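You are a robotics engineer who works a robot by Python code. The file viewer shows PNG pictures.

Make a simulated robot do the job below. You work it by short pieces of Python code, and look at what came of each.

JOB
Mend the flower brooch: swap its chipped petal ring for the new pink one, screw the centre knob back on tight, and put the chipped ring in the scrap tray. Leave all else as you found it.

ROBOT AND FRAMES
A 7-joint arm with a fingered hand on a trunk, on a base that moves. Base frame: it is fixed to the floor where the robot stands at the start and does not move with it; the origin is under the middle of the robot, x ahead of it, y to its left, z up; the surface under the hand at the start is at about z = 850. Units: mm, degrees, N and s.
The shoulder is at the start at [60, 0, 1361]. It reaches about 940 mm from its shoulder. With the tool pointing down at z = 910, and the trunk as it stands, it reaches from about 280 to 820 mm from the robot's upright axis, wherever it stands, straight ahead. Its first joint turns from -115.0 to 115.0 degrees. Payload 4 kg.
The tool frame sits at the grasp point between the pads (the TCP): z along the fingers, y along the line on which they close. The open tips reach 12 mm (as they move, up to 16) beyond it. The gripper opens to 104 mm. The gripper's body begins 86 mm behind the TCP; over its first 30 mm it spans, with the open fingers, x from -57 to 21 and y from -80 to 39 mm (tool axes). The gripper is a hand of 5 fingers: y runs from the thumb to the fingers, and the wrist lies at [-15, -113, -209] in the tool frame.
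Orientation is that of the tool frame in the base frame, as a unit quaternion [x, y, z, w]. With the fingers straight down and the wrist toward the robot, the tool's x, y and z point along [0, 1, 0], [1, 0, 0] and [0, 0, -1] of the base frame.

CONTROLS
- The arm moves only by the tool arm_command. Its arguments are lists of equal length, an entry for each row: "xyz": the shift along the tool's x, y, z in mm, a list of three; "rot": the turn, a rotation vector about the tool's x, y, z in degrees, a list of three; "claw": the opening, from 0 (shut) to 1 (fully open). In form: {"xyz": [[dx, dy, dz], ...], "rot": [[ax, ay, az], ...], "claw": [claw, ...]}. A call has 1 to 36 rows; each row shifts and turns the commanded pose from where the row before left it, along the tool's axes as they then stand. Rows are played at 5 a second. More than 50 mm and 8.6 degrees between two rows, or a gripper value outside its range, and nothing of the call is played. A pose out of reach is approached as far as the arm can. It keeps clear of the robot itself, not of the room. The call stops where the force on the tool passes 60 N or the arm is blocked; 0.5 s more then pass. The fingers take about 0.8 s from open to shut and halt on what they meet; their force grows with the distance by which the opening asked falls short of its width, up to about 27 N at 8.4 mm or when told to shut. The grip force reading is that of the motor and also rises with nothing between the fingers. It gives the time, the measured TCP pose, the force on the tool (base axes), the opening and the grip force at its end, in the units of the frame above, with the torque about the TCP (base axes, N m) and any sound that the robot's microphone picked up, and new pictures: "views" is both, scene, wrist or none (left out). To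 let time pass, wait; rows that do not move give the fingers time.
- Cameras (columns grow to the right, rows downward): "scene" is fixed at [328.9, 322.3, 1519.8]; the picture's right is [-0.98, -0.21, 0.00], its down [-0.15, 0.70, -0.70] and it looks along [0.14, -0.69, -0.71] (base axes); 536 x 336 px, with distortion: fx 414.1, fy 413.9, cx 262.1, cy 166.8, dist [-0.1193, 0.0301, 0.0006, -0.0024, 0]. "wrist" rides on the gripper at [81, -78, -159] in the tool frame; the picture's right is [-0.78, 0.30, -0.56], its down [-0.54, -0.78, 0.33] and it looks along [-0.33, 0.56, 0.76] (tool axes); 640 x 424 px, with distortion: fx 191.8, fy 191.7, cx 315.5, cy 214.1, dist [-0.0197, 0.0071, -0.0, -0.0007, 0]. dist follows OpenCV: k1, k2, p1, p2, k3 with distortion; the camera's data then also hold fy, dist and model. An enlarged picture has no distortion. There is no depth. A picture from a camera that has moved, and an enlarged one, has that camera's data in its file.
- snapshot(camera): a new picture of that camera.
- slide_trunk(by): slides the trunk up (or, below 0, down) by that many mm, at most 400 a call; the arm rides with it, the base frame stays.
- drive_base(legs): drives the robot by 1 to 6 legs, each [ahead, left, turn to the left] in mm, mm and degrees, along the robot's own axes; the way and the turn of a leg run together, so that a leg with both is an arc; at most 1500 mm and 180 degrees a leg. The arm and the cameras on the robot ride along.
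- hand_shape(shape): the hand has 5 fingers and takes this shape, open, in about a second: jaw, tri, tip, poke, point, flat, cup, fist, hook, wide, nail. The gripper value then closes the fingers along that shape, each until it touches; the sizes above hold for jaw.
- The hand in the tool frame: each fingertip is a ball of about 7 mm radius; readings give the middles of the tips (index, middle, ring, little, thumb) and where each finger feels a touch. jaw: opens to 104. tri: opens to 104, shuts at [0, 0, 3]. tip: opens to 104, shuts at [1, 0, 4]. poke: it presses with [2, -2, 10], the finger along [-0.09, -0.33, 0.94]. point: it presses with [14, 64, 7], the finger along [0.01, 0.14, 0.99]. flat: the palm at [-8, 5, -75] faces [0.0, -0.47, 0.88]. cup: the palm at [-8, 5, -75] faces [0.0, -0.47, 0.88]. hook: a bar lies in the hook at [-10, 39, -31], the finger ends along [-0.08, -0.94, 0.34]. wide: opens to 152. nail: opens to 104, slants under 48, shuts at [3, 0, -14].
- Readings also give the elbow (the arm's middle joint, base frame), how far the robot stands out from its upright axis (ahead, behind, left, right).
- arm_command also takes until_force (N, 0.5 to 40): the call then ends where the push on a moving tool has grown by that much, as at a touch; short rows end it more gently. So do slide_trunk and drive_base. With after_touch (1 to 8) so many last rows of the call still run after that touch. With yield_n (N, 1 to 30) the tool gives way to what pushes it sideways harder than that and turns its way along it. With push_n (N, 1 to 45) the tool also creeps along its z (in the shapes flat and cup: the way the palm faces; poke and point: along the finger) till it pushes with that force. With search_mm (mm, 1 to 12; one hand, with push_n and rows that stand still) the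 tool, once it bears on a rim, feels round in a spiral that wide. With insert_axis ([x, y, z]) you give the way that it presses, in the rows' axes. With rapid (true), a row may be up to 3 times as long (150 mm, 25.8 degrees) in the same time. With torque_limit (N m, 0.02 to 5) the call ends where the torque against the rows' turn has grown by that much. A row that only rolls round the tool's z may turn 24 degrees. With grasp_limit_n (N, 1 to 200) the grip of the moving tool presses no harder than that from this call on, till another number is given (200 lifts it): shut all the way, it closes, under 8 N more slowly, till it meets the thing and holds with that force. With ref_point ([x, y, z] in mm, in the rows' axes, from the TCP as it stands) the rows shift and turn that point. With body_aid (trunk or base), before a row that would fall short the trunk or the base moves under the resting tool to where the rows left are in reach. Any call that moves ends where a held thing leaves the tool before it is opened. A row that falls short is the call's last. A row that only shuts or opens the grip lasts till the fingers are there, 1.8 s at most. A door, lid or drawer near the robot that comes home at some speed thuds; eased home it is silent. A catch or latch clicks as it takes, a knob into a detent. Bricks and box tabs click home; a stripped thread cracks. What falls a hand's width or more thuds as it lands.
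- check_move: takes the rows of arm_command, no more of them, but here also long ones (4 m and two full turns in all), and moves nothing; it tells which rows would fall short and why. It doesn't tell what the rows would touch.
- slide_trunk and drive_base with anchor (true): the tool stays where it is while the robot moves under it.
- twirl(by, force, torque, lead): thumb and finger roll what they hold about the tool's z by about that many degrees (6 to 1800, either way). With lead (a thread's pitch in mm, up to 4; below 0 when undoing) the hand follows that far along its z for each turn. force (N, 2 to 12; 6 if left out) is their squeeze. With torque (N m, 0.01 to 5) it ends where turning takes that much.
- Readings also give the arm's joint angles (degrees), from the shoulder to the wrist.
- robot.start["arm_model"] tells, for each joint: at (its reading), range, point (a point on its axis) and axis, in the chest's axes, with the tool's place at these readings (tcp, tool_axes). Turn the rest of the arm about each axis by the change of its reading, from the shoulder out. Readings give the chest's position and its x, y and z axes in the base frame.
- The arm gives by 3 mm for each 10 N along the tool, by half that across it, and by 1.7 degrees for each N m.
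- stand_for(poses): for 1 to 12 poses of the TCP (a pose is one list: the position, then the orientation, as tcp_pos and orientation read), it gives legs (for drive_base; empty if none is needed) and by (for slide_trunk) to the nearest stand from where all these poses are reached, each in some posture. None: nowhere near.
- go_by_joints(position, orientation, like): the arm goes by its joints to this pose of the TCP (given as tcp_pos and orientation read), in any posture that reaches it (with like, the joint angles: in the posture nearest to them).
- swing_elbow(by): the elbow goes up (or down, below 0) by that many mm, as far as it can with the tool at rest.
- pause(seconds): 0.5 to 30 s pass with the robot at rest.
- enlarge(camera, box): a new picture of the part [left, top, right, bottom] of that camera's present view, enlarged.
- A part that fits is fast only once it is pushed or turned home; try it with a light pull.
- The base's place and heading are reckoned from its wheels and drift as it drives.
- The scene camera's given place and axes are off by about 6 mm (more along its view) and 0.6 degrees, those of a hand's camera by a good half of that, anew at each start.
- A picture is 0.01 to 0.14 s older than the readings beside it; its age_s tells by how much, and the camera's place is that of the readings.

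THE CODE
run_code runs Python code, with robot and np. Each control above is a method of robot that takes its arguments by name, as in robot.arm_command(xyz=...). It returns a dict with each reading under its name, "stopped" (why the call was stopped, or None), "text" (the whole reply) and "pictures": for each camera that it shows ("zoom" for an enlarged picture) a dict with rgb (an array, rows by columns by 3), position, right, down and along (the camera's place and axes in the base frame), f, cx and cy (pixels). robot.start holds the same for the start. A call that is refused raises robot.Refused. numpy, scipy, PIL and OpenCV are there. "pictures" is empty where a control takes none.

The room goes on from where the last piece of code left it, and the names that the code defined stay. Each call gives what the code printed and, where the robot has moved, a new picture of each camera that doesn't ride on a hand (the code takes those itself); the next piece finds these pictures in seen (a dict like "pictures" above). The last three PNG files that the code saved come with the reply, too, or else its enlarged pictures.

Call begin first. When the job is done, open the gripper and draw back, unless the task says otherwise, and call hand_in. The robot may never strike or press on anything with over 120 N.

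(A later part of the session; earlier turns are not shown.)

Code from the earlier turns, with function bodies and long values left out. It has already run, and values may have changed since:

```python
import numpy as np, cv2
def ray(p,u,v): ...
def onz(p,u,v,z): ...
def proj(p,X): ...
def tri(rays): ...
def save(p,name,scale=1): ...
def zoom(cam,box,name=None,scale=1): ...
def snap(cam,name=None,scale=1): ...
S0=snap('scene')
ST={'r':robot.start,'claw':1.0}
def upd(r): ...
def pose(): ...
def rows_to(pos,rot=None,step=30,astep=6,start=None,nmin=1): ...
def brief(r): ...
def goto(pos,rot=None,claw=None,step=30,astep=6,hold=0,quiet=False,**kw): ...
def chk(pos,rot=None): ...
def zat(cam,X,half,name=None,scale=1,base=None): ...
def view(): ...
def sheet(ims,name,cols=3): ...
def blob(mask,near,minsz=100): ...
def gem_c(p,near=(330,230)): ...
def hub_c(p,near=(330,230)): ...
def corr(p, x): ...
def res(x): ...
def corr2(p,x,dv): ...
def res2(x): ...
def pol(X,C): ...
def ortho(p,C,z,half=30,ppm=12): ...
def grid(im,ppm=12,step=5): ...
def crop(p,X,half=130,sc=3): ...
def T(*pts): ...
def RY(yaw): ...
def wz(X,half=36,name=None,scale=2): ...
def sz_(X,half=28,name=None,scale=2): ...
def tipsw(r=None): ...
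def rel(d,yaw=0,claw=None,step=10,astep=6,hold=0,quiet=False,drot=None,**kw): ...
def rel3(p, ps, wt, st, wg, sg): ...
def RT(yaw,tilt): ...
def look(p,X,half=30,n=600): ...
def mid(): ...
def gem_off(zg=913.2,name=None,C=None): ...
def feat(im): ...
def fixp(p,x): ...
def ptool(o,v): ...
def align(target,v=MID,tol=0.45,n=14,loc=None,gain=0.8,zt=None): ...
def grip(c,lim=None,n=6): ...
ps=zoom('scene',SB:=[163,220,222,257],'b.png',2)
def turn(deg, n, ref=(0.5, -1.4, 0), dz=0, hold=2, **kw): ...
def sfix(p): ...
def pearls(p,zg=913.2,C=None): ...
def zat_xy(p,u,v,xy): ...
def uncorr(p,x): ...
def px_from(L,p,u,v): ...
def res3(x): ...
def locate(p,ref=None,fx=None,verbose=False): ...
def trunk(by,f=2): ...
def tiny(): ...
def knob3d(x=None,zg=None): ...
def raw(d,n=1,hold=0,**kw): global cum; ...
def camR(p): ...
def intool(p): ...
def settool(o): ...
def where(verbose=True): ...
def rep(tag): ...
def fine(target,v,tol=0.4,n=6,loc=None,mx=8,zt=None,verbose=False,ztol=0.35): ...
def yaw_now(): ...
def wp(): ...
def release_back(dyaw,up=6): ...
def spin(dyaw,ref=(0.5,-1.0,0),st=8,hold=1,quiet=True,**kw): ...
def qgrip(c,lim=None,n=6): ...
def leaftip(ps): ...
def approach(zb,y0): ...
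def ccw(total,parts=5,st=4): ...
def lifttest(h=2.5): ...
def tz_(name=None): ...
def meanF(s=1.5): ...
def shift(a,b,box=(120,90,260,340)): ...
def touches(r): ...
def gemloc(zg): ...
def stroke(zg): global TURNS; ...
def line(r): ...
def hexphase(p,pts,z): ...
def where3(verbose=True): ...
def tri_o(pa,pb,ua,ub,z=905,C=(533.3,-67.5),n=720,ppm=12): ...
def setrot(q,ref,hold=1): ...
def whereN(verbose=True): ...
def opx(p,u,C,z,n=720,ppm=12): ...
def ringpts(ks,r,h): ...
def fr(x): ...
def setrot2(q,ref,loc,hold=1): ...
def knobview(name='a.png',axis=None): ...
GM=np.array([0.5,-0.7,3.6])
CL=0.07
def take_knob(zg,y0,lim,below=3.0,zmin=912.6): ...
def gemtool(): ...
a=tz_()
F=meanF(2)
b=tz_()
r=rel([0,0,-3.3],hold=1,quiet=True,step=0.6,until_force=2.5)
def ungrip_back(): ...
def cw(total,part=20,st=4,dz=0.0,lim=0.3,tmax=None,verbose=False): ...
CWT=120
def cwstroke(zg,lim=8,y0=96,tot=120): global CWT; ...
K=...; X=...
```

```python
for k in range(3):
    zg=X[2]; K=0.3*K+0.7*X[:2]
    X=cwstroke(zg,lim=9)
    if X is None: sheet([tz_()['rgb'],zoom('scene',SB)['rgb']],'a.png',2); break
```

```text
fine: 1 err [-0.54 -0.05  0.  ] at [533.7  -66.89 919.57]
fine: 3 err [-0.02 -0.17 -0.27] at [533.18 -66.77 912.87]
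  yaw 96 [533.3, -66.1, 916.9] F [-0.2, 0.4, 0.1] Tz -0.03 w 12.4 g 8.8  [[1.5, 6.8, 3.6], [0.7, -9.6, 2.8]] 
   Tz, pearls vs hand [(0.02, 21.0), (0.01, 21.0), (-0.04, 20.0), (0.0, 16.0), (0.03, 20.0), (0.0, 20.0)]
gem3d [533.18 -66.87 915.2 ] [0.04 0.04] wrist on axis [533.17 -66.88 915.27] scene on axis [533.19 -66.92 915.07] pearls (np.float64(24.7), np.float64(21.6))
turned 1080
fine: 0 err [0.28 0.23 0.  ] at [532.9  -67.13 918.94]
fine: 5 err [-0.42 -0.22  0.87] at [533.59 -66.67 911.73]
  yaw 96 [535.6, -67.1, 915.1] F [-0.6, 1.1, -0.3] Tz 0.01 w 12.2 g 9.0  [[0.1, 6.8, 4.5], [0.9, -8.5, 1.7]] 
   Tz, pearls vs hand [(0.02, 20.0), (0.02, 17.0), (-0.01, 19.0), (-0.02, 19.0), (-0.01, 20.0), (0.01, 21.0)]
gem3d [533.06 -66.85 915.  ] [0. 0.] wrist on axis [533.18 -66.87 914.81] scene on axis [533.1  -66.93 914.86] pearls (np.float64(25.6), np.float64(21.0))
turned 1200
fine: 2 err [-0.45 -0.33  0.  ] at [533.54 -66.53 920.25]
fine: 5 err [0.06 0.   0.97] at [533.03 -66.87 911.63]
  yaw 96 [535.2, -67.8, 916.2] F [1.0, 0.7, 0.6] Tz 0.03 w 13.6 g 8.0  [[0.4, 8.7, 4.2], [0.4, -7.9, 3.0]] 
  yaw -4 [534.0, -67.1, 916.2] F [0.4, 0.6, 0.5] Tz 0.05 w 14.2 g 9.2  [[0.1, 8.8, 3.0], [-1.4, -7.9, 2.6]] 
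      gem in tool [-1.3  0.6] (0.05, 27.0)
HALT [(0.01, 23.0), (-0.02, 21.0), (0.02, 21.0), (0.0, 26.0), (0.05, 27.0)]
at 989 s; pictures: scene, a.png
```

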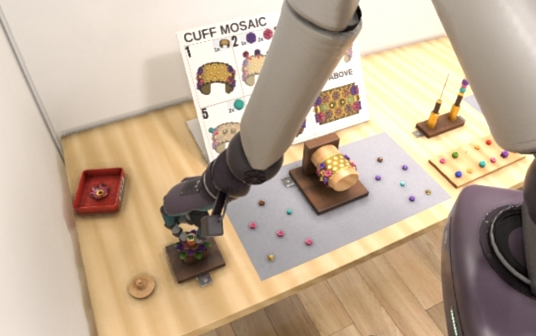

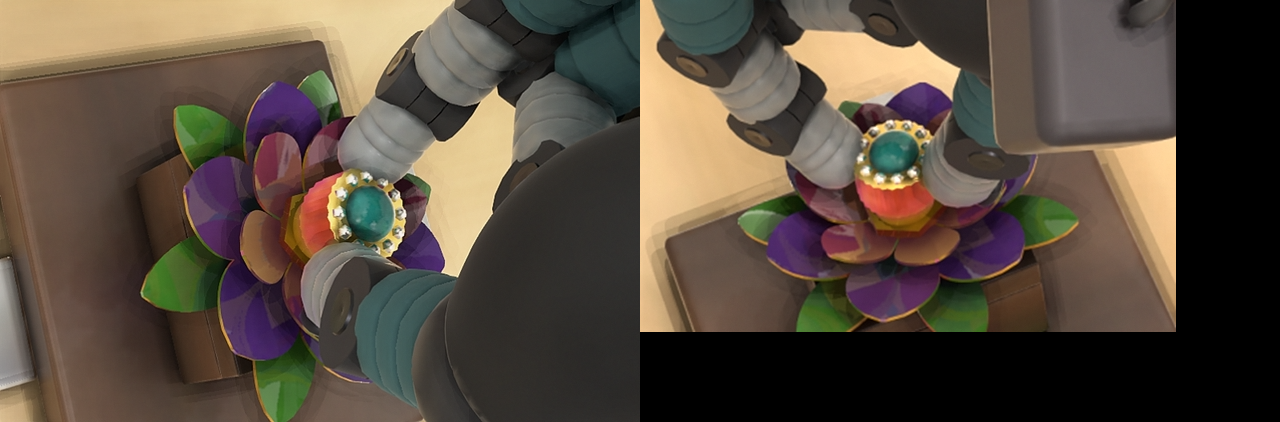

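```python
ungrip_back(); X,p,ps=knob3d(zg=914.8); CWT=1295; K=0.3*K+0.7*X[:2]
def meanT(n=6):
    T=[];F=[]
    for i in range(n):
        r=upd(robot.pause(seconds=0.5)); T.append(r['wrist_torque']); F.append(r['contact_force'])
    return np.mean(T,0),np.mean(F,0)
def cwfine(total,part=10,tmax=0.12,lim=0.25,n=4):
    g0=gemtool()
    for i in range(int(round(total/part))):
        m=int(np.ceil(part/3))
        r=upd(robot.arm_command(xyz=[[0,0,0]]*m,rot=[[0,0,part/m]]*m,claw=[ST['claw']]*m,ref_point=[GM[0],GM[1],0],torque_limit=lim)); t0=r['wrist_torque'][2]
        T,F=meanT(n); g=gemtool(); a=pearls(tz_(),ST['r']['tcp_pos'][2],C=ST['r']['tcp_pos'])[0]; t=touches(r)
        print('yaw',round(yaw_now()),'Tz',t0,round(T[2],3),'F',F,'g',r['grip_force'],'gem',g,'pearls',a,'vs hand',round((a-yaw_now())%30,1),t,r['stopped'] or '',[l for l in r['text'].split('\n') if 'sound' in l or 'crack' in l or 'click' in l])
        if r['stopped'] or np.hypot(*F[:2])>3.5 or F[2]>5 or np.linalg.norm(g-g0)>2.5 or any(a is None or a[2]>7.5 for a in t): print('HALT'); return False
        if T[2]>tmax: print('TIGHT'); return False
    return True
if take_knob(X[2],96,14,below=2.6,zmin=912.2):
    qgrip(CL,14,n=8); print('T0',meanT(8))
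    ok=cwfine(100,part=12.5)
sheet([tz_()['rgb'],zoom('scene',SB)['rgb']],'a.png',2)
```

```text
gem3d [533.28 -67.07 914.66] [0. 0.] wrist on axis [533.06 -67.03 914.99] scene on axis [533.15 -66.83 915.05] pearls (np.float64(24.9), np.float64(18.2))
fine: 1 err [0.37 0.36 0.  ] at [532.85 -67.37 919.68]
fine: 5 err [0.18 0.28 0.02] at [533.04 -67.29 912.18]
  yaw 96 [534.7, -66.7, 915.7] F [0.8, 1.1, 0.1] Tz 0.02 w 11.0 g 12.2  [[1.9, 7.1, 3.4], [1.4, -9.2, 3.4]] 
  yaw 96 [534.8, -66.7, 915.7] F [0.3, 1.1, 0.2] Tz 0.02 w 11.0 g 11.6  [[2.2, 7.8, 3.8], [1.9, -8.5, 3.1]] 
T0 (array([0.03, 0.  , 0.01]), array([0.41, 0.84, 0.03]))
yaw 84 Tz 0.01 0.025 F [ 0.35  0.87 -0.22] g 12.5 gem [ 1.8 -1.2] pearls 15.7 vs hand 22.0 [[2.6, 7.2, 4.1], [1.0, -9.5, 3.6]]  []
yaw 71 Tz 0.02 0.03 F [0.6  0.75 0.28] g 12.2 gem [ 2.1 -1.3] pearls 1.2 vs hand 19.8 [[1.8, 7.1, 4.7], [1.4, -8.5, 2.9]]  []
yaw 59 Tz 0.03 0.035 F [ 0.35  0.68 -0.25] g 12.6 gem [ 1.9 -1.2] pearls 19.9 vs hand 21.2 [[1.8, 6.9, 4.0], [2.1, -9.1, 3.2]]  []
yaw 46 Tz 0.05 0.042 F [0.15 0.62 0.33] g 12.3 gem [ 1.9 -1.4] pearls 7.4 vs hand 21.1 [[2.5, 7.3, 3.9], [2.1, -9.2, 2.7]]  []
yaw 34 Tz 0.04 0.028 F [-0.02  0.28  0.32] g 12.9 gem [ 1.9 -1.6] pearls 25.3 vs hand 21.4 [[2.0, 6.6, 3.6], [2.1, -9.5, 2.6]]  []
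yaw 22 Tz 0.09 0.05 F [0.92 0.15 0.5 ] g 12.3 gem [ 1.7 -1.3] pearls 14.8 vs hand 23.3 [[2.2, 7.5, 3.6], [1.5, -9.4, 3.4]]  []
yaw 9 Tz 0.08 0.057 F [1.65 0.42 0.  ] g 9.4 gem [ 1.  -1.5] pearls 1.2 vs hand 22.4 [[0.7, 7.7, 3.9], [1.9, -9.8, 2.6]]  []
yaw -4 Tz 0.06 0.048 F [0.9  1.48 0.4 ] g 11.2 gem [-0.6 -1.4] pearls 0.2 vs hand 4.0 [[0.2, 6.9, 3.5], [-1.2, -9.3, 3.3]]  []
HALT
at 1036 s; pictures: scene, a.png
```

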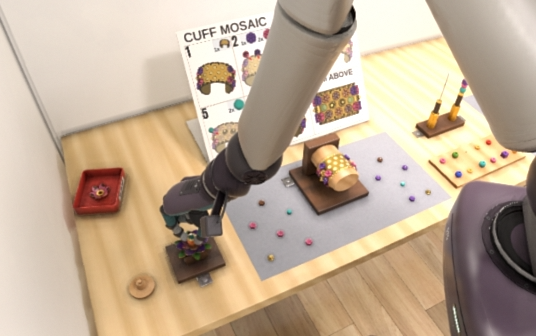

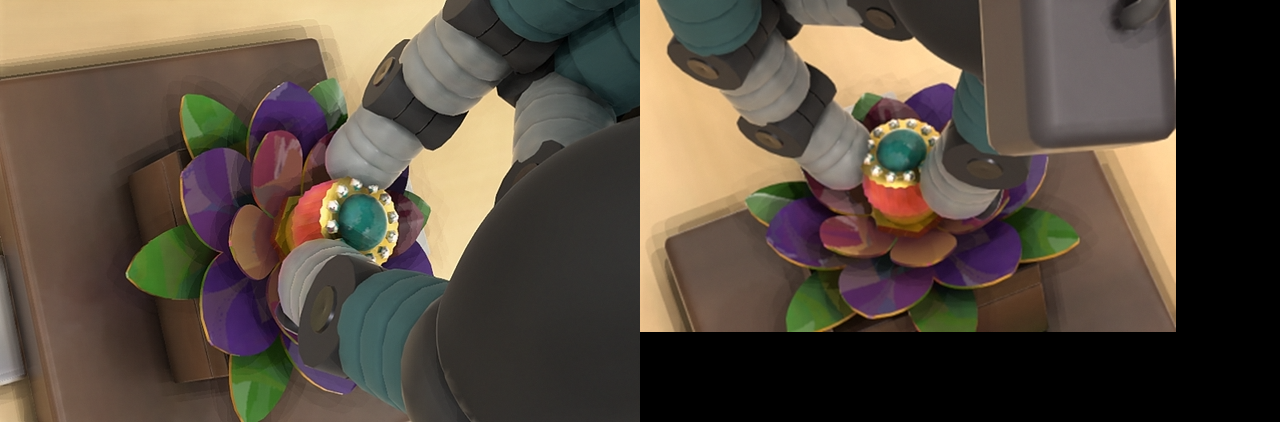

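```python
ungrip_back(); X,p,ps=knob3d(zg=914.6); K=X[:2].copy(); print(leaftip(ps))
GM=np.array([0.7,-0.9,3.6])
def take2(y0,lim,zb):
    if abs(y0-yaw_now())>1: spin(y0-yaw_now(),ref=(GM[0],GM[1],0))
    fine(K,GM,tol=0.4,n=4,zt=916)
    qgrip(0.195,n=4)
    fine(K,GM,zt=zb,tol=0.4,ztol=0.4,n=6,mx=2.5)
    r=qgrip(0.0,4,n=5); t=touches(r)
    if not all(a is not None and a[2]<7 and abs(a[1])<12 for a in t): print('bad grip'); return False
    r=qgrip(0.0,lim,n=14); return True
if take2(50,18,911.4):
    ok=cwfine(32,part=8,tmax=0.13)
sheet([tz_()['rgb'],zoom('scene',SB)['rgb']],'a.png',2)
```

```text
gem3d [533.03 -67.01 914.59] [0.03 0.03] wrist on axis [533.22 -67.05 914.35] scene on axis [533.06 -67.1  914.41] pearls (np.float64(2.4), np.float64(19.6))
[428.38 234.88]
fine: 2 err [ 0.16 -0.15  0.03] at [532.87 -66.86 915.97]
  yaw 50 [536.3, -66.1, 919.1] F [0.1, -0.6, 0.0] Tz 0.01 w 20.6 g 0.1   
fine: 6 err [-0.28 -0.25 -0.95] at [533.31 -66.76 912.35]
  yaw 50 [535.9, -67.9, 914.2] F [0.6, -1.0, 6.7] Tz 0.0 w 12.5 g 3.5  [[1.5, 8.8, 6.3], [2.0, -12.0, 6.2]] 
bad grip
at 1050 s; pictures: scene, a.png
```

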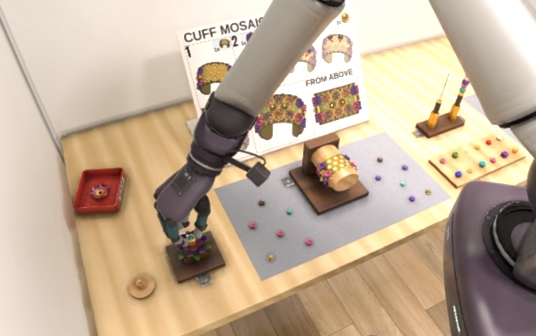

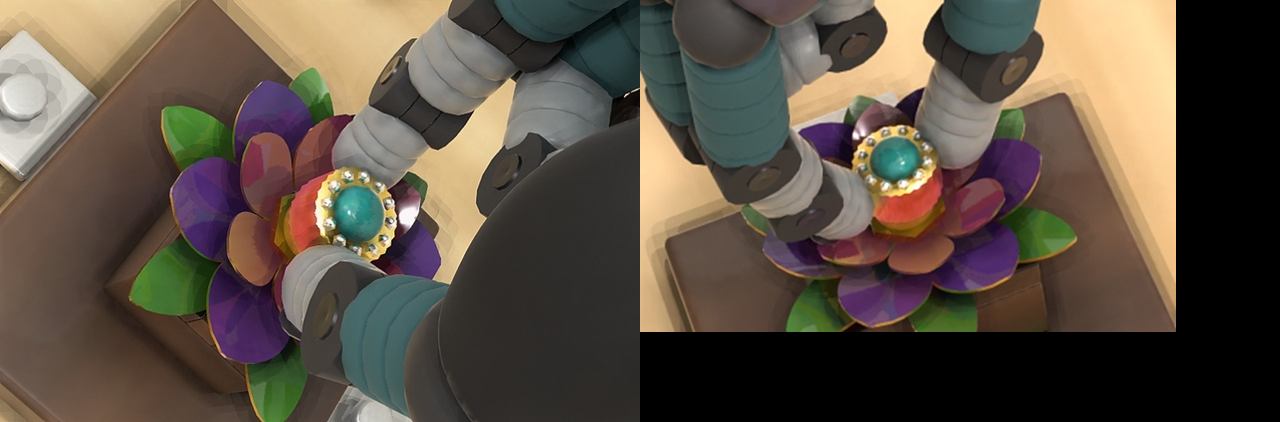

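```python
r=rel([0,0,1.9],step=0.5,hold=2,quiet=True); line(r); print(meanT(4))
o,x=where(); print(ptool(o,GM), gemtool())
t=touches(ST['r'])
r=qgrip(0.0,18,n=14); print(meanT(4)); print(r['fingertips'][0],r['fingertips'][4],gemtool())
sheet([tz_()['rgb'],zoom('scene',SB)['rgb']],'a.png',2)
```

```text
yaw 50 [535.7, -68.0, 914.4] F [-0.1, -0.9, 2.4] Tz -0.01 w 12.5 g 3.9  [[0.9, 8.4, 5.6], [1.0, -9.9, 3.8]] 
(array([-0.01, -0.01, -0.02]), array([0.17, 0.7 , 2.35]))
8 feat, corr [-0.91  0.29  0.11 -0.08  0.01  0.06] rms 0.36
tcp true [534.66 -66.98 914.44] read [535.7 -68.1 914.4] rv [ 0.16  0.06 50.27]
[533.54 -67.22 910.84] [ 1.  -0.7]
  yaw 50 [535.7, -68.2, 914.0] F [-0.3, 0.8, 2.9] Tz -0.02 w 12.6 g 17.9  [[0.5, 7.9, 3.6], [1.2, -9.2, 3.4]] 
(array([-0.01, -0.01,  0.01]), array([-0.18,  0.17,  1.27]))
[0.5, 11.5, 2.4] [1.5, -14.1, 3.0] [ 0.8 -0.1]
at 1059 s; pictures: scene, a.png
```

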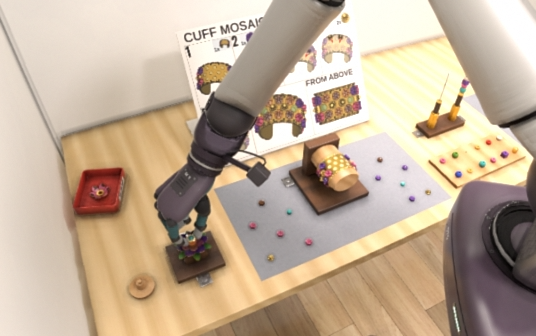

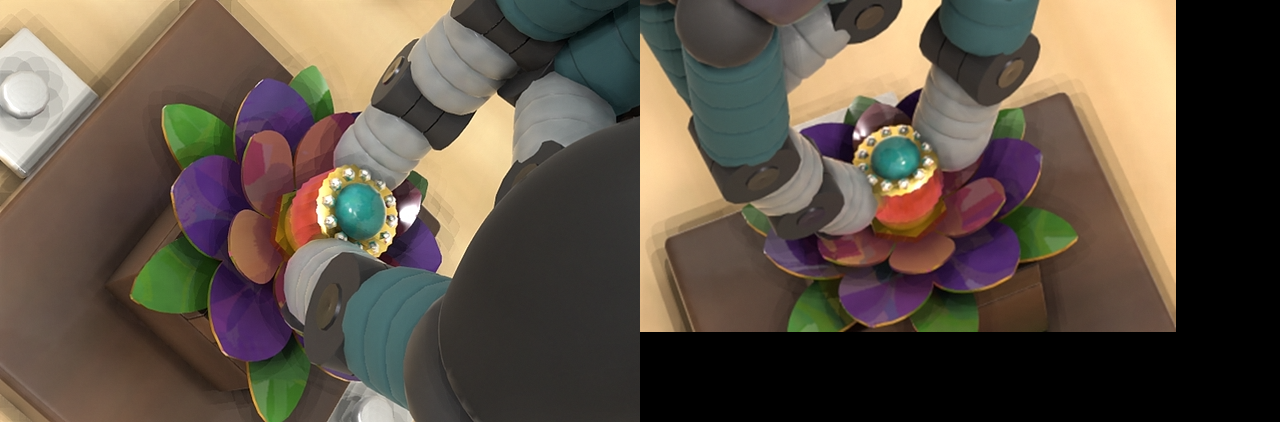

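```python
GM=np.array([0.8,-0.6,3.6])
print(pearls(tz_(),ST['r']['tcp_pos'][2],C=ST['r']['tcp_pos'])[0])
ok=cwfine(42,part=7,tmax=0.125)
sheet([tz_()['rgb'],zoom('scene',SB)['rgb']],'a.png',2)
```

```text
4.5
yaw 43 Tz 0.02 0.032 F [-0.35  0.85  0.15] g 18.0 gem [ 0.5 -0.3] pearls 1.7 vs hand 18.3 [[1.0, 8.1, 3.4], [0.5, -9.2, 2.8]]  []
yaw 36 Tz 0.11 0.097 F [ 0.68  1.18 -0.07] g 17.9 gem [0.4 0.2] pearls 28.5 vs hand 22.2 [[0.9, 7.6, 3.3], [-0.3, -8.6, 1.9]]  []
yaw 29 Tz 0.13 0.085 F [ 0.6  -0.47  2.55] g 18.2 gem [ 0.7 -0.3] pearls 19.2 vs hand 19.9 [[-0.3, 7.9, 4.4], [0.7, -8.9, 2.7]]  []
yaw 22 Tz 0.15 0.14 F [ 0.45 -0.05  2.35] g 18.1 gem [ 0.7 -0.4] pearls 14.9 vs hand 22.5 [[0.2, 8.0, 4.1], [1.1, -8.6, 2.7]]  []
TIGHT
at 1071 s; pictures: scene, a.png
```

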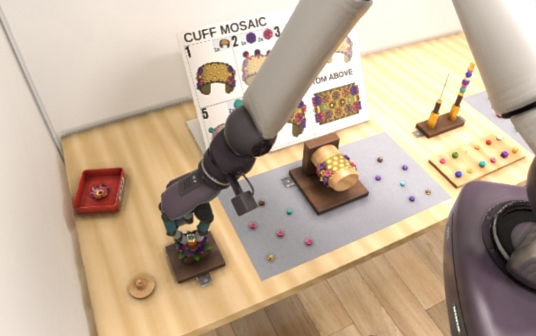

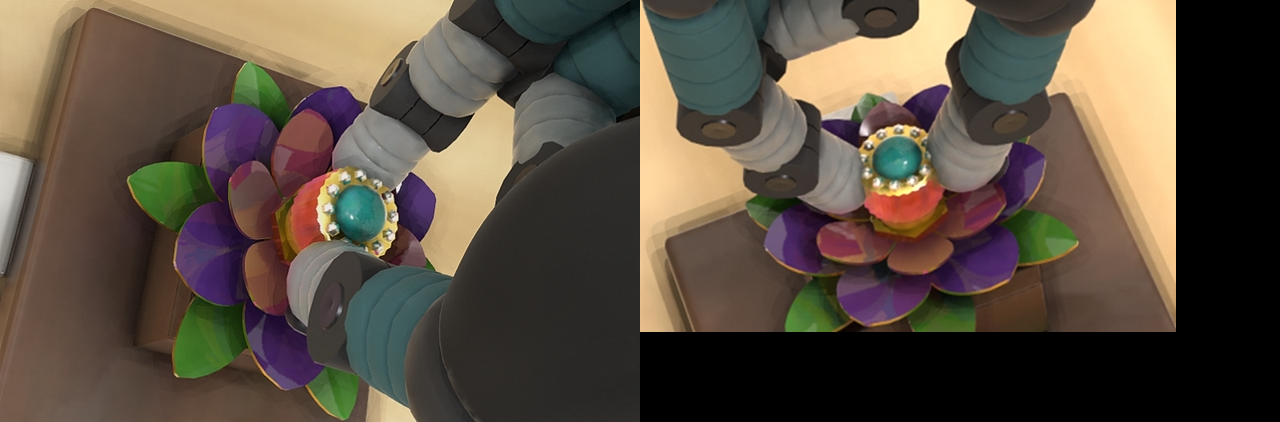

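```python
r=rel([0,0,0.6],step=0.3,hold=2,quiet=True); line(r); print(meanT(8), pearls(tz_(),ST['r']['tcp_pos'][2],C=ST['r']['tcp_pos'])[0], leaftip(zoom('scene',SB)))
for i in range(3):
    ok=cwfine(3,part=3,tmax=0.16,n=8); print(leaftip(zoom('scene',SB)))
    if not ok: break
sheet([tz_()['rgb'],zoom('scene',SB)['rgb']],'a.png',2)
```

```text
yaw 22 [535.1, -68.3, 913.8] F [0.9, 0.3, -0.4] Tz 0.11 w 10.3 g 18.3  [[-0.3, 7.9, 4.7], [0.8, -8.6, 3.6]] 
(array([ 0.01, -0.01,  0.11]), array([ 0.95, -0.77,  0.29])) 15.3 [428.24 239.06]
yaw 19 Tz 0.13 0.085 F [ 0.14 -0.74  2.09] g 18.0 gem [ 1.9 -0.4] pearls 2.0 vs hand 12.9 [[2.2, 8.5, 4.0], [1.7, -8.8, 2.2]]  []
[428.16 239.2 ]
yaw 16 Tz 0.09 0.03 F [ 0.28 -0.09  1.53] g 17.3 gem [1. 0.] pearls 1.8 vs hand 15.5 [[1.3, 7.5, 4.6], [2.2, -8.4, 3.7]]  []
[428.26 238.25]
yaw 13 Tz 0.02 0.026 F [-0.66  0.43 -1.  ] g 18.2 gem [ 0.8 -0.2] pearls 2.1 vs hand 19.0 [[0.0, 8.1, 4.4], [0.4, -8.6, 3.0]]  []
[426.43 238.48]
at 1091 s; pictures: scene, a.png
```

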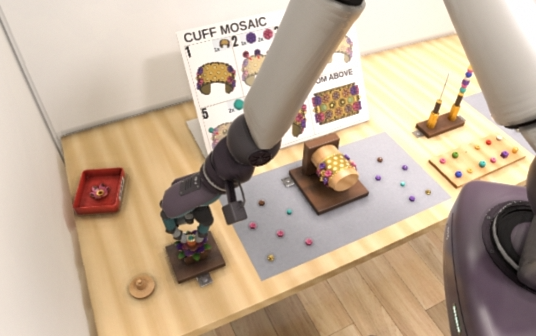

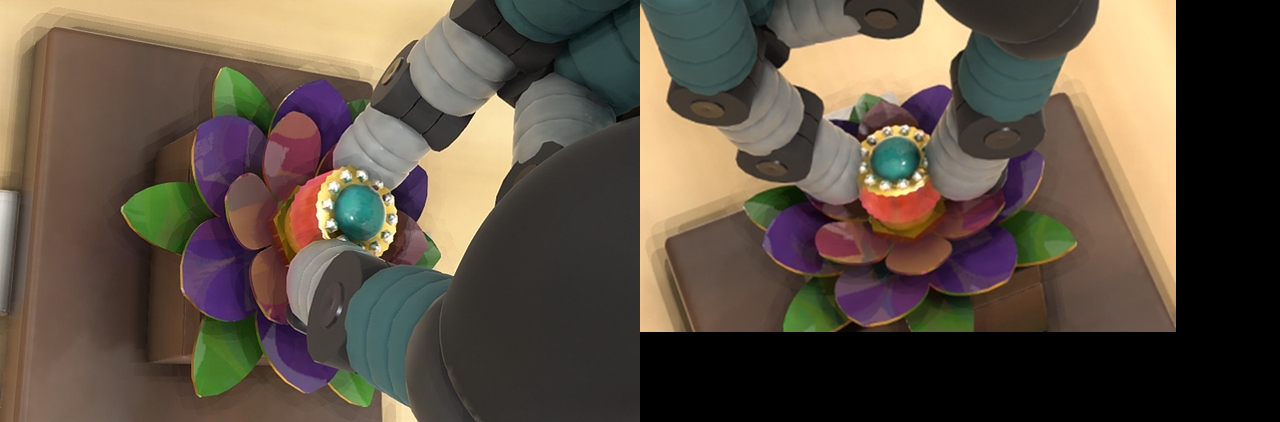

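```python
STD=('t:','tcp_pos','orientation','contact_force','wrist_torque','width','grip_force','shape','fingertips','joint angles','elbow','trunk travel','robot x','stands out','chest','touch','mean force','joints allow')
def upd(r):
    if 'tcp_pos' in r: ST['r']=r
    ex=[l for l in r['text'].split('\n') if not l.startswith(STD) and not l.startswith('stopped')]
    if ex: print('   EXTRA:',ex)
    return r
print(sorted(ST['r'].keys()))
for i in range(4):
    ok=cwfine(4,part=4,tmax=0.125,n=3)
    if not ok: break
sheet([tz_()['rgb'],zoom('scene',SB)['rgb']],'a.png',2)
```

```text
['chest axes', 'chest position', 'contact_force', 'elbow', 'fingertips', 'grip_force', 'joint angles', 'mean force', 'orientation', 'pictures', 'robot x, y, heading', 'shape', 'stands out', 'stopped', 't', 'tcp_pos', 'text', 'touch', 'trunk travel left (down, up)', 'width', 'wrist_torque']
yaw 9 Tz 0.06 0.093 F [-0.23  0.67 -1.07] g 18.0 gem [ 0.6 -0.3] pearls 1.6 vs hand 22.3 [[0.0, 8.1, 3.8], [-0.4, -9.4, 3.0]]  []
yaw 5 Tz 0.09 0.08 F [ 0.1   0.1  -0.47] g 17.6 gem [ 2.7 -0.4] pearls 2.2 vs hand 26.8 [[-0.7, 8.1, 4.0], [-0.2, -8.7, 2.9]]  []
yaw 1 Tz 0.08 0.097 F [ 0.13 -2.5  -0.5 ] g 18.1 gem [ 3.3 -0.3] pearls 1.7 vs hand 0.5 [[1.8, 7.1, 4.1], [2.0, -8.4, 3.1]]  []
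yaw -3 Tz 0.08 0.09 F [-0.17 -2.23  2.  ] g 17.8 gem [ 2.7 -0.1] pearls 1.2 vs hand 3.8 [[2.2, 8.6, 4.0], [1.6, -8.3, 2.4]]  []
at 1100 s; pictures: scene, a.png
```

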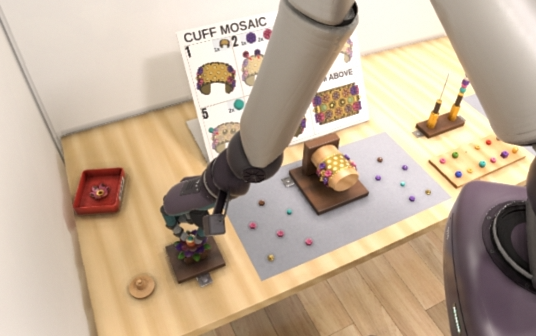

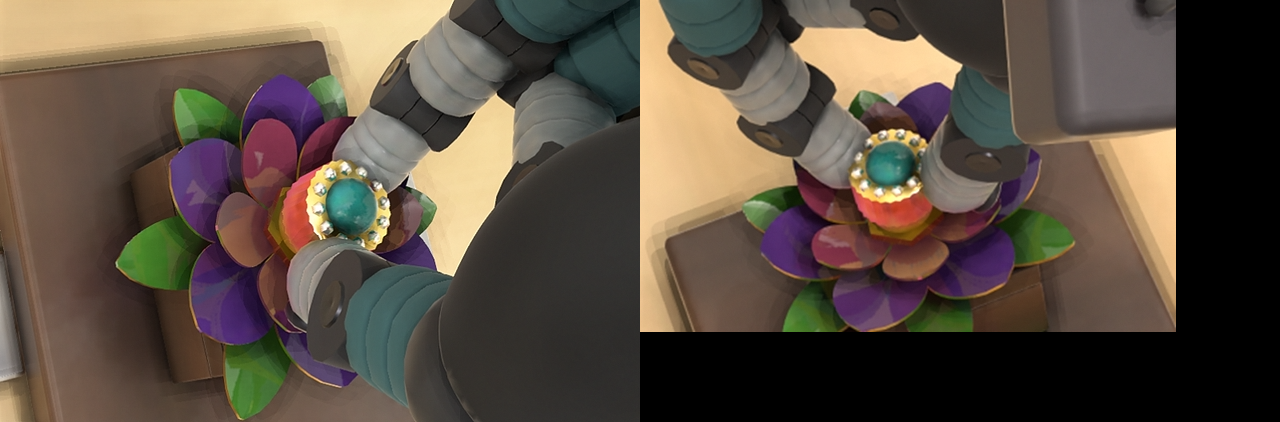

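```python
ungrip_back(); X,p,ps=knob3d(zg=914.5); K=X[:2].copy(); print(leaftip(ps)); PE0=pearls(p,X[2])[0]
GM=np.array([0.7,-0.7,3.6])
o,x=fine(K,GM,tol=0.35,n=5,zt=917)
qgrip(0.185,n=4)
spin(18,ref=(GM[0],GM[1],0))
o,x=fine(K,GM,tol=0.4,n=4,loc=gemloc(X[2]))
r=rel([0,0,910.8-ptool(o,GM)[2]],step=0.4,until_force=1.8,quiet=True); line(r)
r=qgrip(0.0,4,n=5); print(gemtool())
t=touches(r)
if all(a is not None and a[2]<7.5 and abs(a[1])<13 for a in t):
    r=qgrip(0.0,20,n=14); print(meanT(4),gemtool(),pearls(tz_(),ST['r']['tcp_pos'][2],C=ST['r']['tcp_pos'])[0])
sheet([tz_()['rgb'],zoom('scene',SB)['rgb']],'a.png',2)
```

```text
gem3d [533.19 -66.8  914.67] [0. 0.] wrist on axis [533.07 -66.77 914.85] scene on axis [533.24 -66.89 914.51] pearls (np.float64(1.0), np.float64(22.5))
[427.13 236.47]
fine: 0 err [ 0.21 -0.08 -0.24] at [532.98 -66.72 917.24]
  yaw 36 [534.9, -67.7, 921.3] F [0.1, 0.3, -0.1] Tz -0.03 w 15.7 g 0.0   
fine: 4 err [-0.28 -0.22  0.  ] at [533.47 -66.58 916.33]
  yaw 54 [534.3, -65.8, 915.7] F [-0.3, 1.1, 0.2] Tz 0.01 w 24.0 g 1.4   
  yaw 54 [534.1, -65.9, 915.7] F [-0.4, 0.1, 2.7] Tz -0.01 w 18.9 g 4.1  [[2.3, 8.1, 3.2], [-0.1, -9.0, 2.1]] 
[ 0.9 -0.9]
  yaw 54 [534.3, -65.9, 915.6] F [0.1, -1.0, 0.9] Tz -0.01 w 16.1 g 20.3  [[1.9, 7.7, 2.9], [0.0, -8.8, 2.1]] 
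(array([ 0.01, -0.01, -0.03]), array([ 0.78, -0.98,  1.5 ])) [ 1.4 -0.4] 3.4
at 1120 s; pictures: scene, a.png
```

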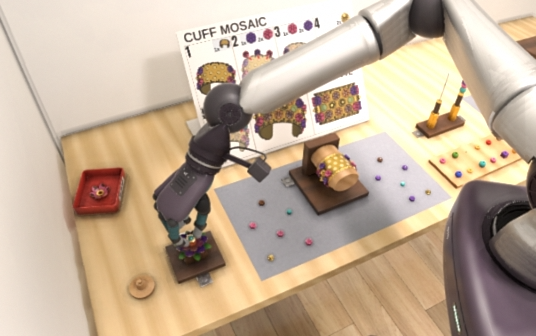

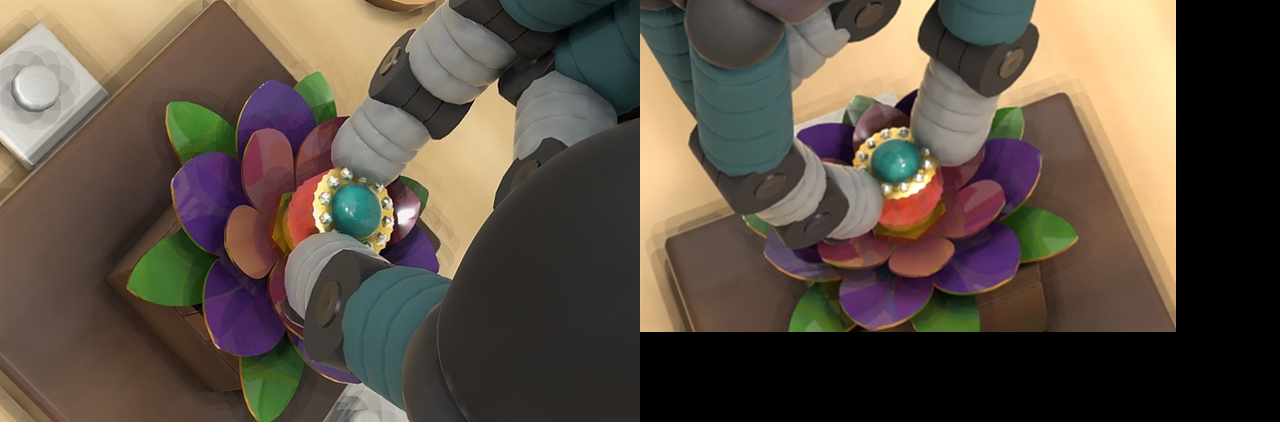

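```python
ok=cwfine(36,part=6,tmax=0.155,n=4)
sheet([tz_()['rgb'],zoom('scene',SB)['rgb']],'a.png',2)
```

```text
yaw 48 Tz 0.02 0.01 F [-0.38 -1.25  2.75] g 20.4 gem [ 1.4 -0.6] pearls 1.6 vs hand 13.4 [[2.3, 7.8, 3.6], [0.1, -7.8, 1.5]]  []
yaw 42 Tz 0.06 0.05 F [ 0.53 -1.15  0.82] g 19.2 gem [ 1.4 -0.6] pearls 29.6 vs hand 17.4 [[1.5, 7.4, 3.8], [0.6, -8.1, 2.2]]  []
yaw 36 Tz 0.11 0.115 F [ 0.95 -1.52  2.62] g 20.4 gem [ 1.4 -0.6] pearls 27.9 vs hand 21.7 [[1.8, 7.8, 2.8], [1.1, -8.1, 2.1]]  []
yaw 30 Tz 0.1 0.158 F [ 0.87 -2.42  2.92] g 19.7 gem [ 1.8 -0.7] pearls 20.8 vs hand 20.4 [[1.9, 8.2, 2.9], [2.0, -7.4, 2.3]]  []
TIGHT
at 1132 s; pictures: scene, a.png
```

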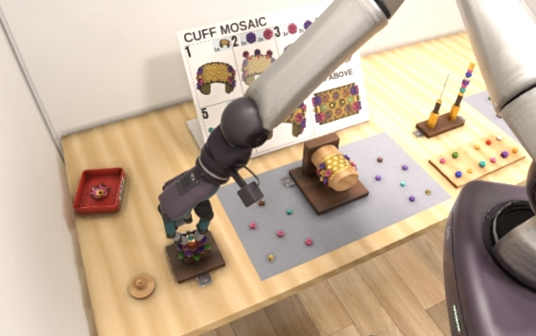

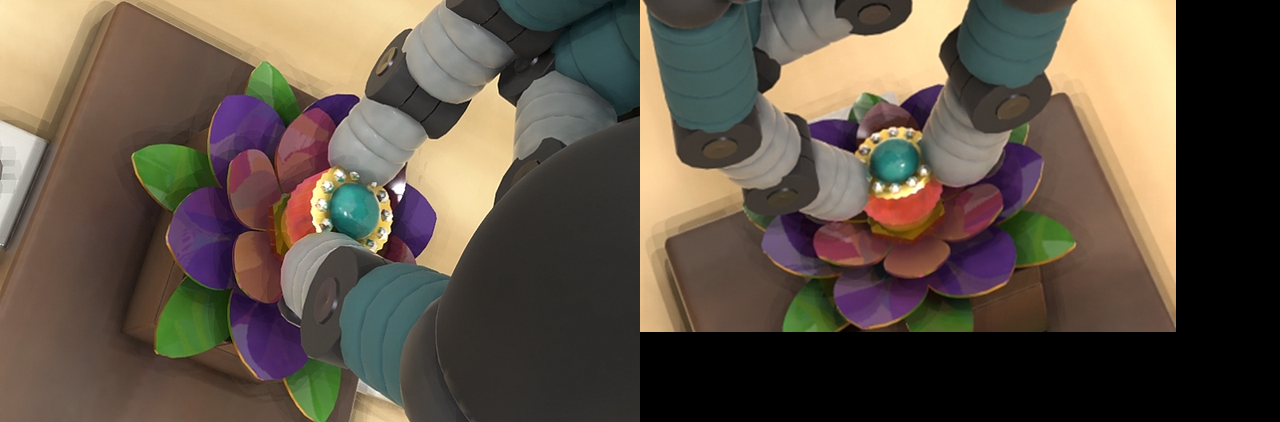

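```python
r=spin(6,ref=(GM[0],GM[1],0),st=3); line(r)
qgrip(0.16,4,n=3); r=rel([0,0,1],claw=0.22,hold=4,quiet=True); line(r)
r=rel([0,0,12],step=3,quiet=True); line(r)
r=goto([535,-67.5,940],RY(36),claw=0.5,hold=2,quiet=True)
X,p,ps=knob3d(zg=914.5); print(leaftip(ps))
sheet([look(p,X-[0,0,14],36,700)['rgb'],look(ps,X-[0,0,14],36,700)['rgb']],'a.png',2)
```

```text
yaw 36 [535.8, -67.2, 915.4] F [1.9, -2.7, 3.5] Tz 0.14 w 14.9 g 19.5  [[2.2, 8.4, 2.2], [3.4, -7.9, 1.5]] 
  yaw 36 [533.5, -68.0, 916.3] F [-0.3, -0.4, -0.1] Tz -0.03 w 19.5 g 4.3  [[0.8, 8.3, 3.5], [0.7, -8.1, 2.0]] 
  yaw 36 [533.6, -68.1, 916.3] F [-0.5, -0.2, -0.2] Tz 0.02 w 19.4 g 0.0   
  yaw 36 [535.1, -67.9, 927.9] F [1.0, -0.7, -0.5] Tz 0.01 w 24.7 g 0.1   
gem3d [533.41 -66.97 914.62] [0.02 0.02] wrist on axis [533.17 -66.94 915.06] scene on axis [533.27 -66.75 914.94] pearls (np.float64(22.7), np.float64(23.8))
[426.46 235.33]
at 1139 s; pictures: scene, a.png
```

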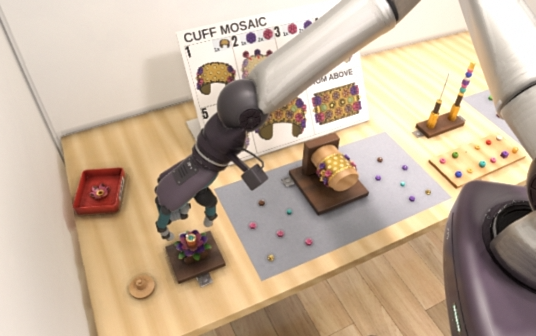

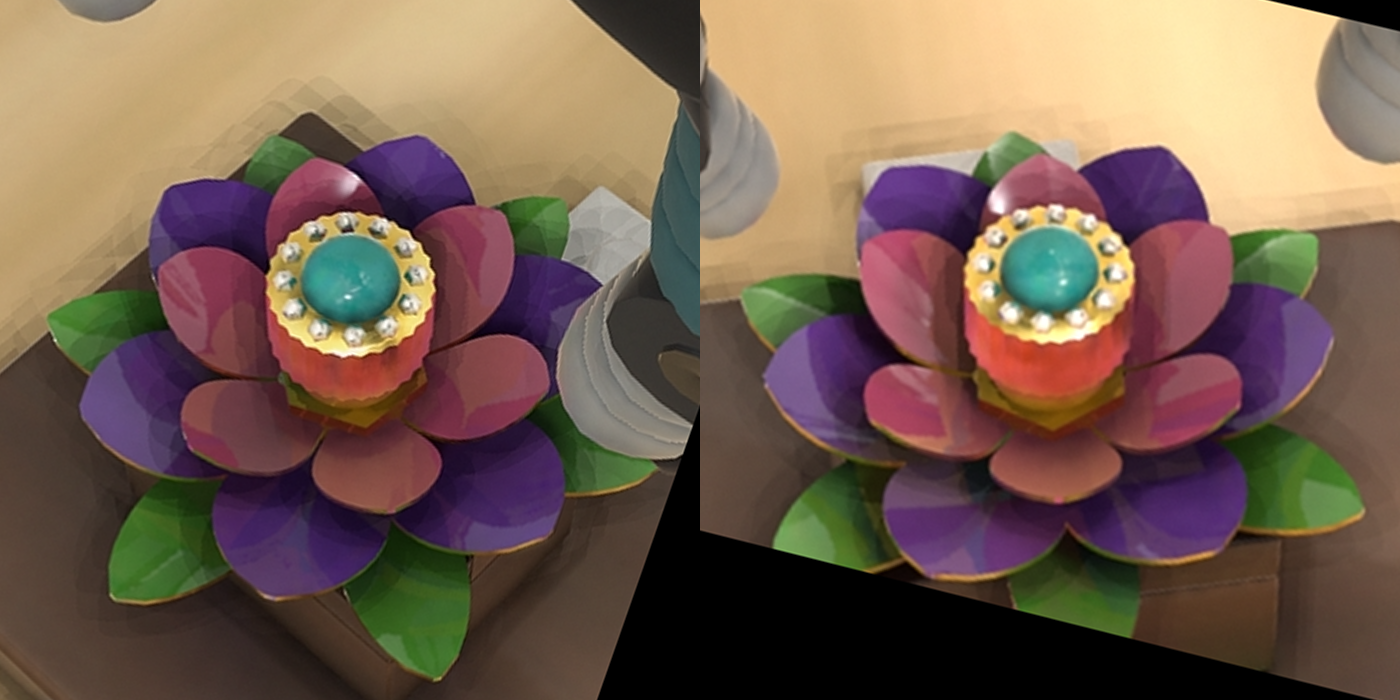

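```python
r=goto([525,-70,1010],RY(25),claw=1.0,step=15,quiet=True)
r=upd(robot.hand_shape(shape='jaw'))
r=upd(robot.slide_trunk(by=110)); 
r=goto([440,-150,1120],RY(15),step=20,until_force=8,hold=1); print(r['elbow'])
S1=snap('scene')
a=zoom('scene',[55,150,245,310]); 
sheet([cv2.resize(S0['rgb'],None,fx=1.6,fy=1.6,interpolation=cv2.INTER_CUBIC),cv2.resize(S1['rgb'],None,fx=1.6,fy=1.6,interpolation=cv2.INTER_CUBIC)],'a.png',2)
sheet([zoom('scene',[162,222,222,270])['rgb'],zoom('scene',[65,160,135,220])['rgb'],zoom('scene',[112,258,172,306])['rgb'],zoom('scene',[215,130,450,280])['rgb']],'b.png',2)
```

```text
stop: None | pos [439.7, -149.1, 1119.1] rv [ 0.24 -0.08 15.27] F [0.1, 0.6, 0.0] T [0.02, 0.0, -0.02] w 95.9 g 0.2
    joints allow a turn about the tool's z of: [0.0, -190.0]
[73.0, -274.8, 1546.1]
at 1149 s; pictures: scene, a.png, b.png
```

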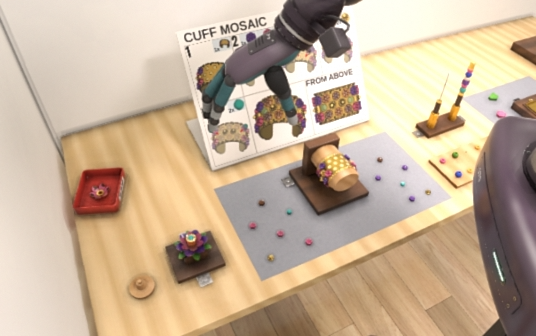

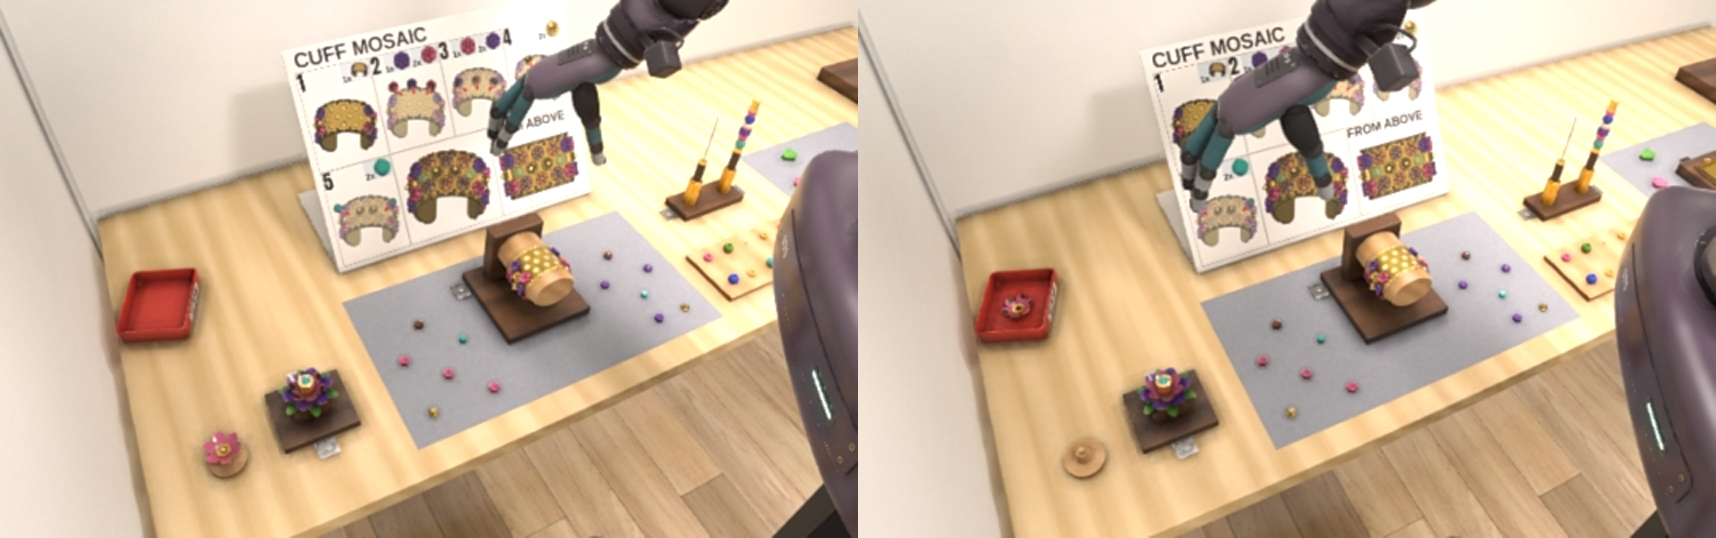

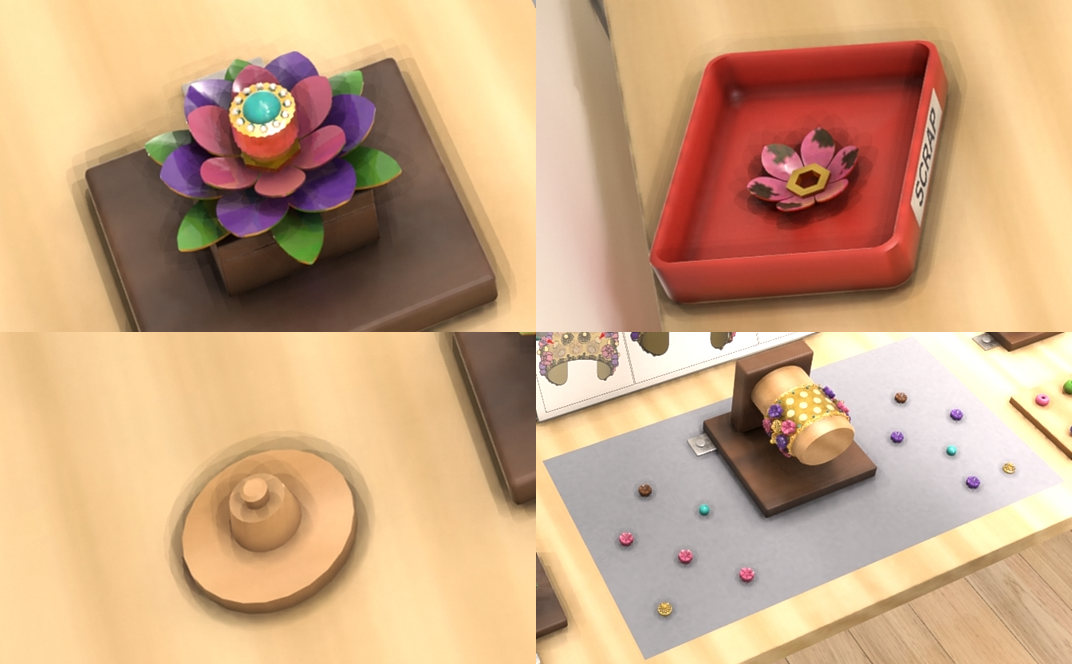

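Request:
hand_in()

```text
Handed in.
```

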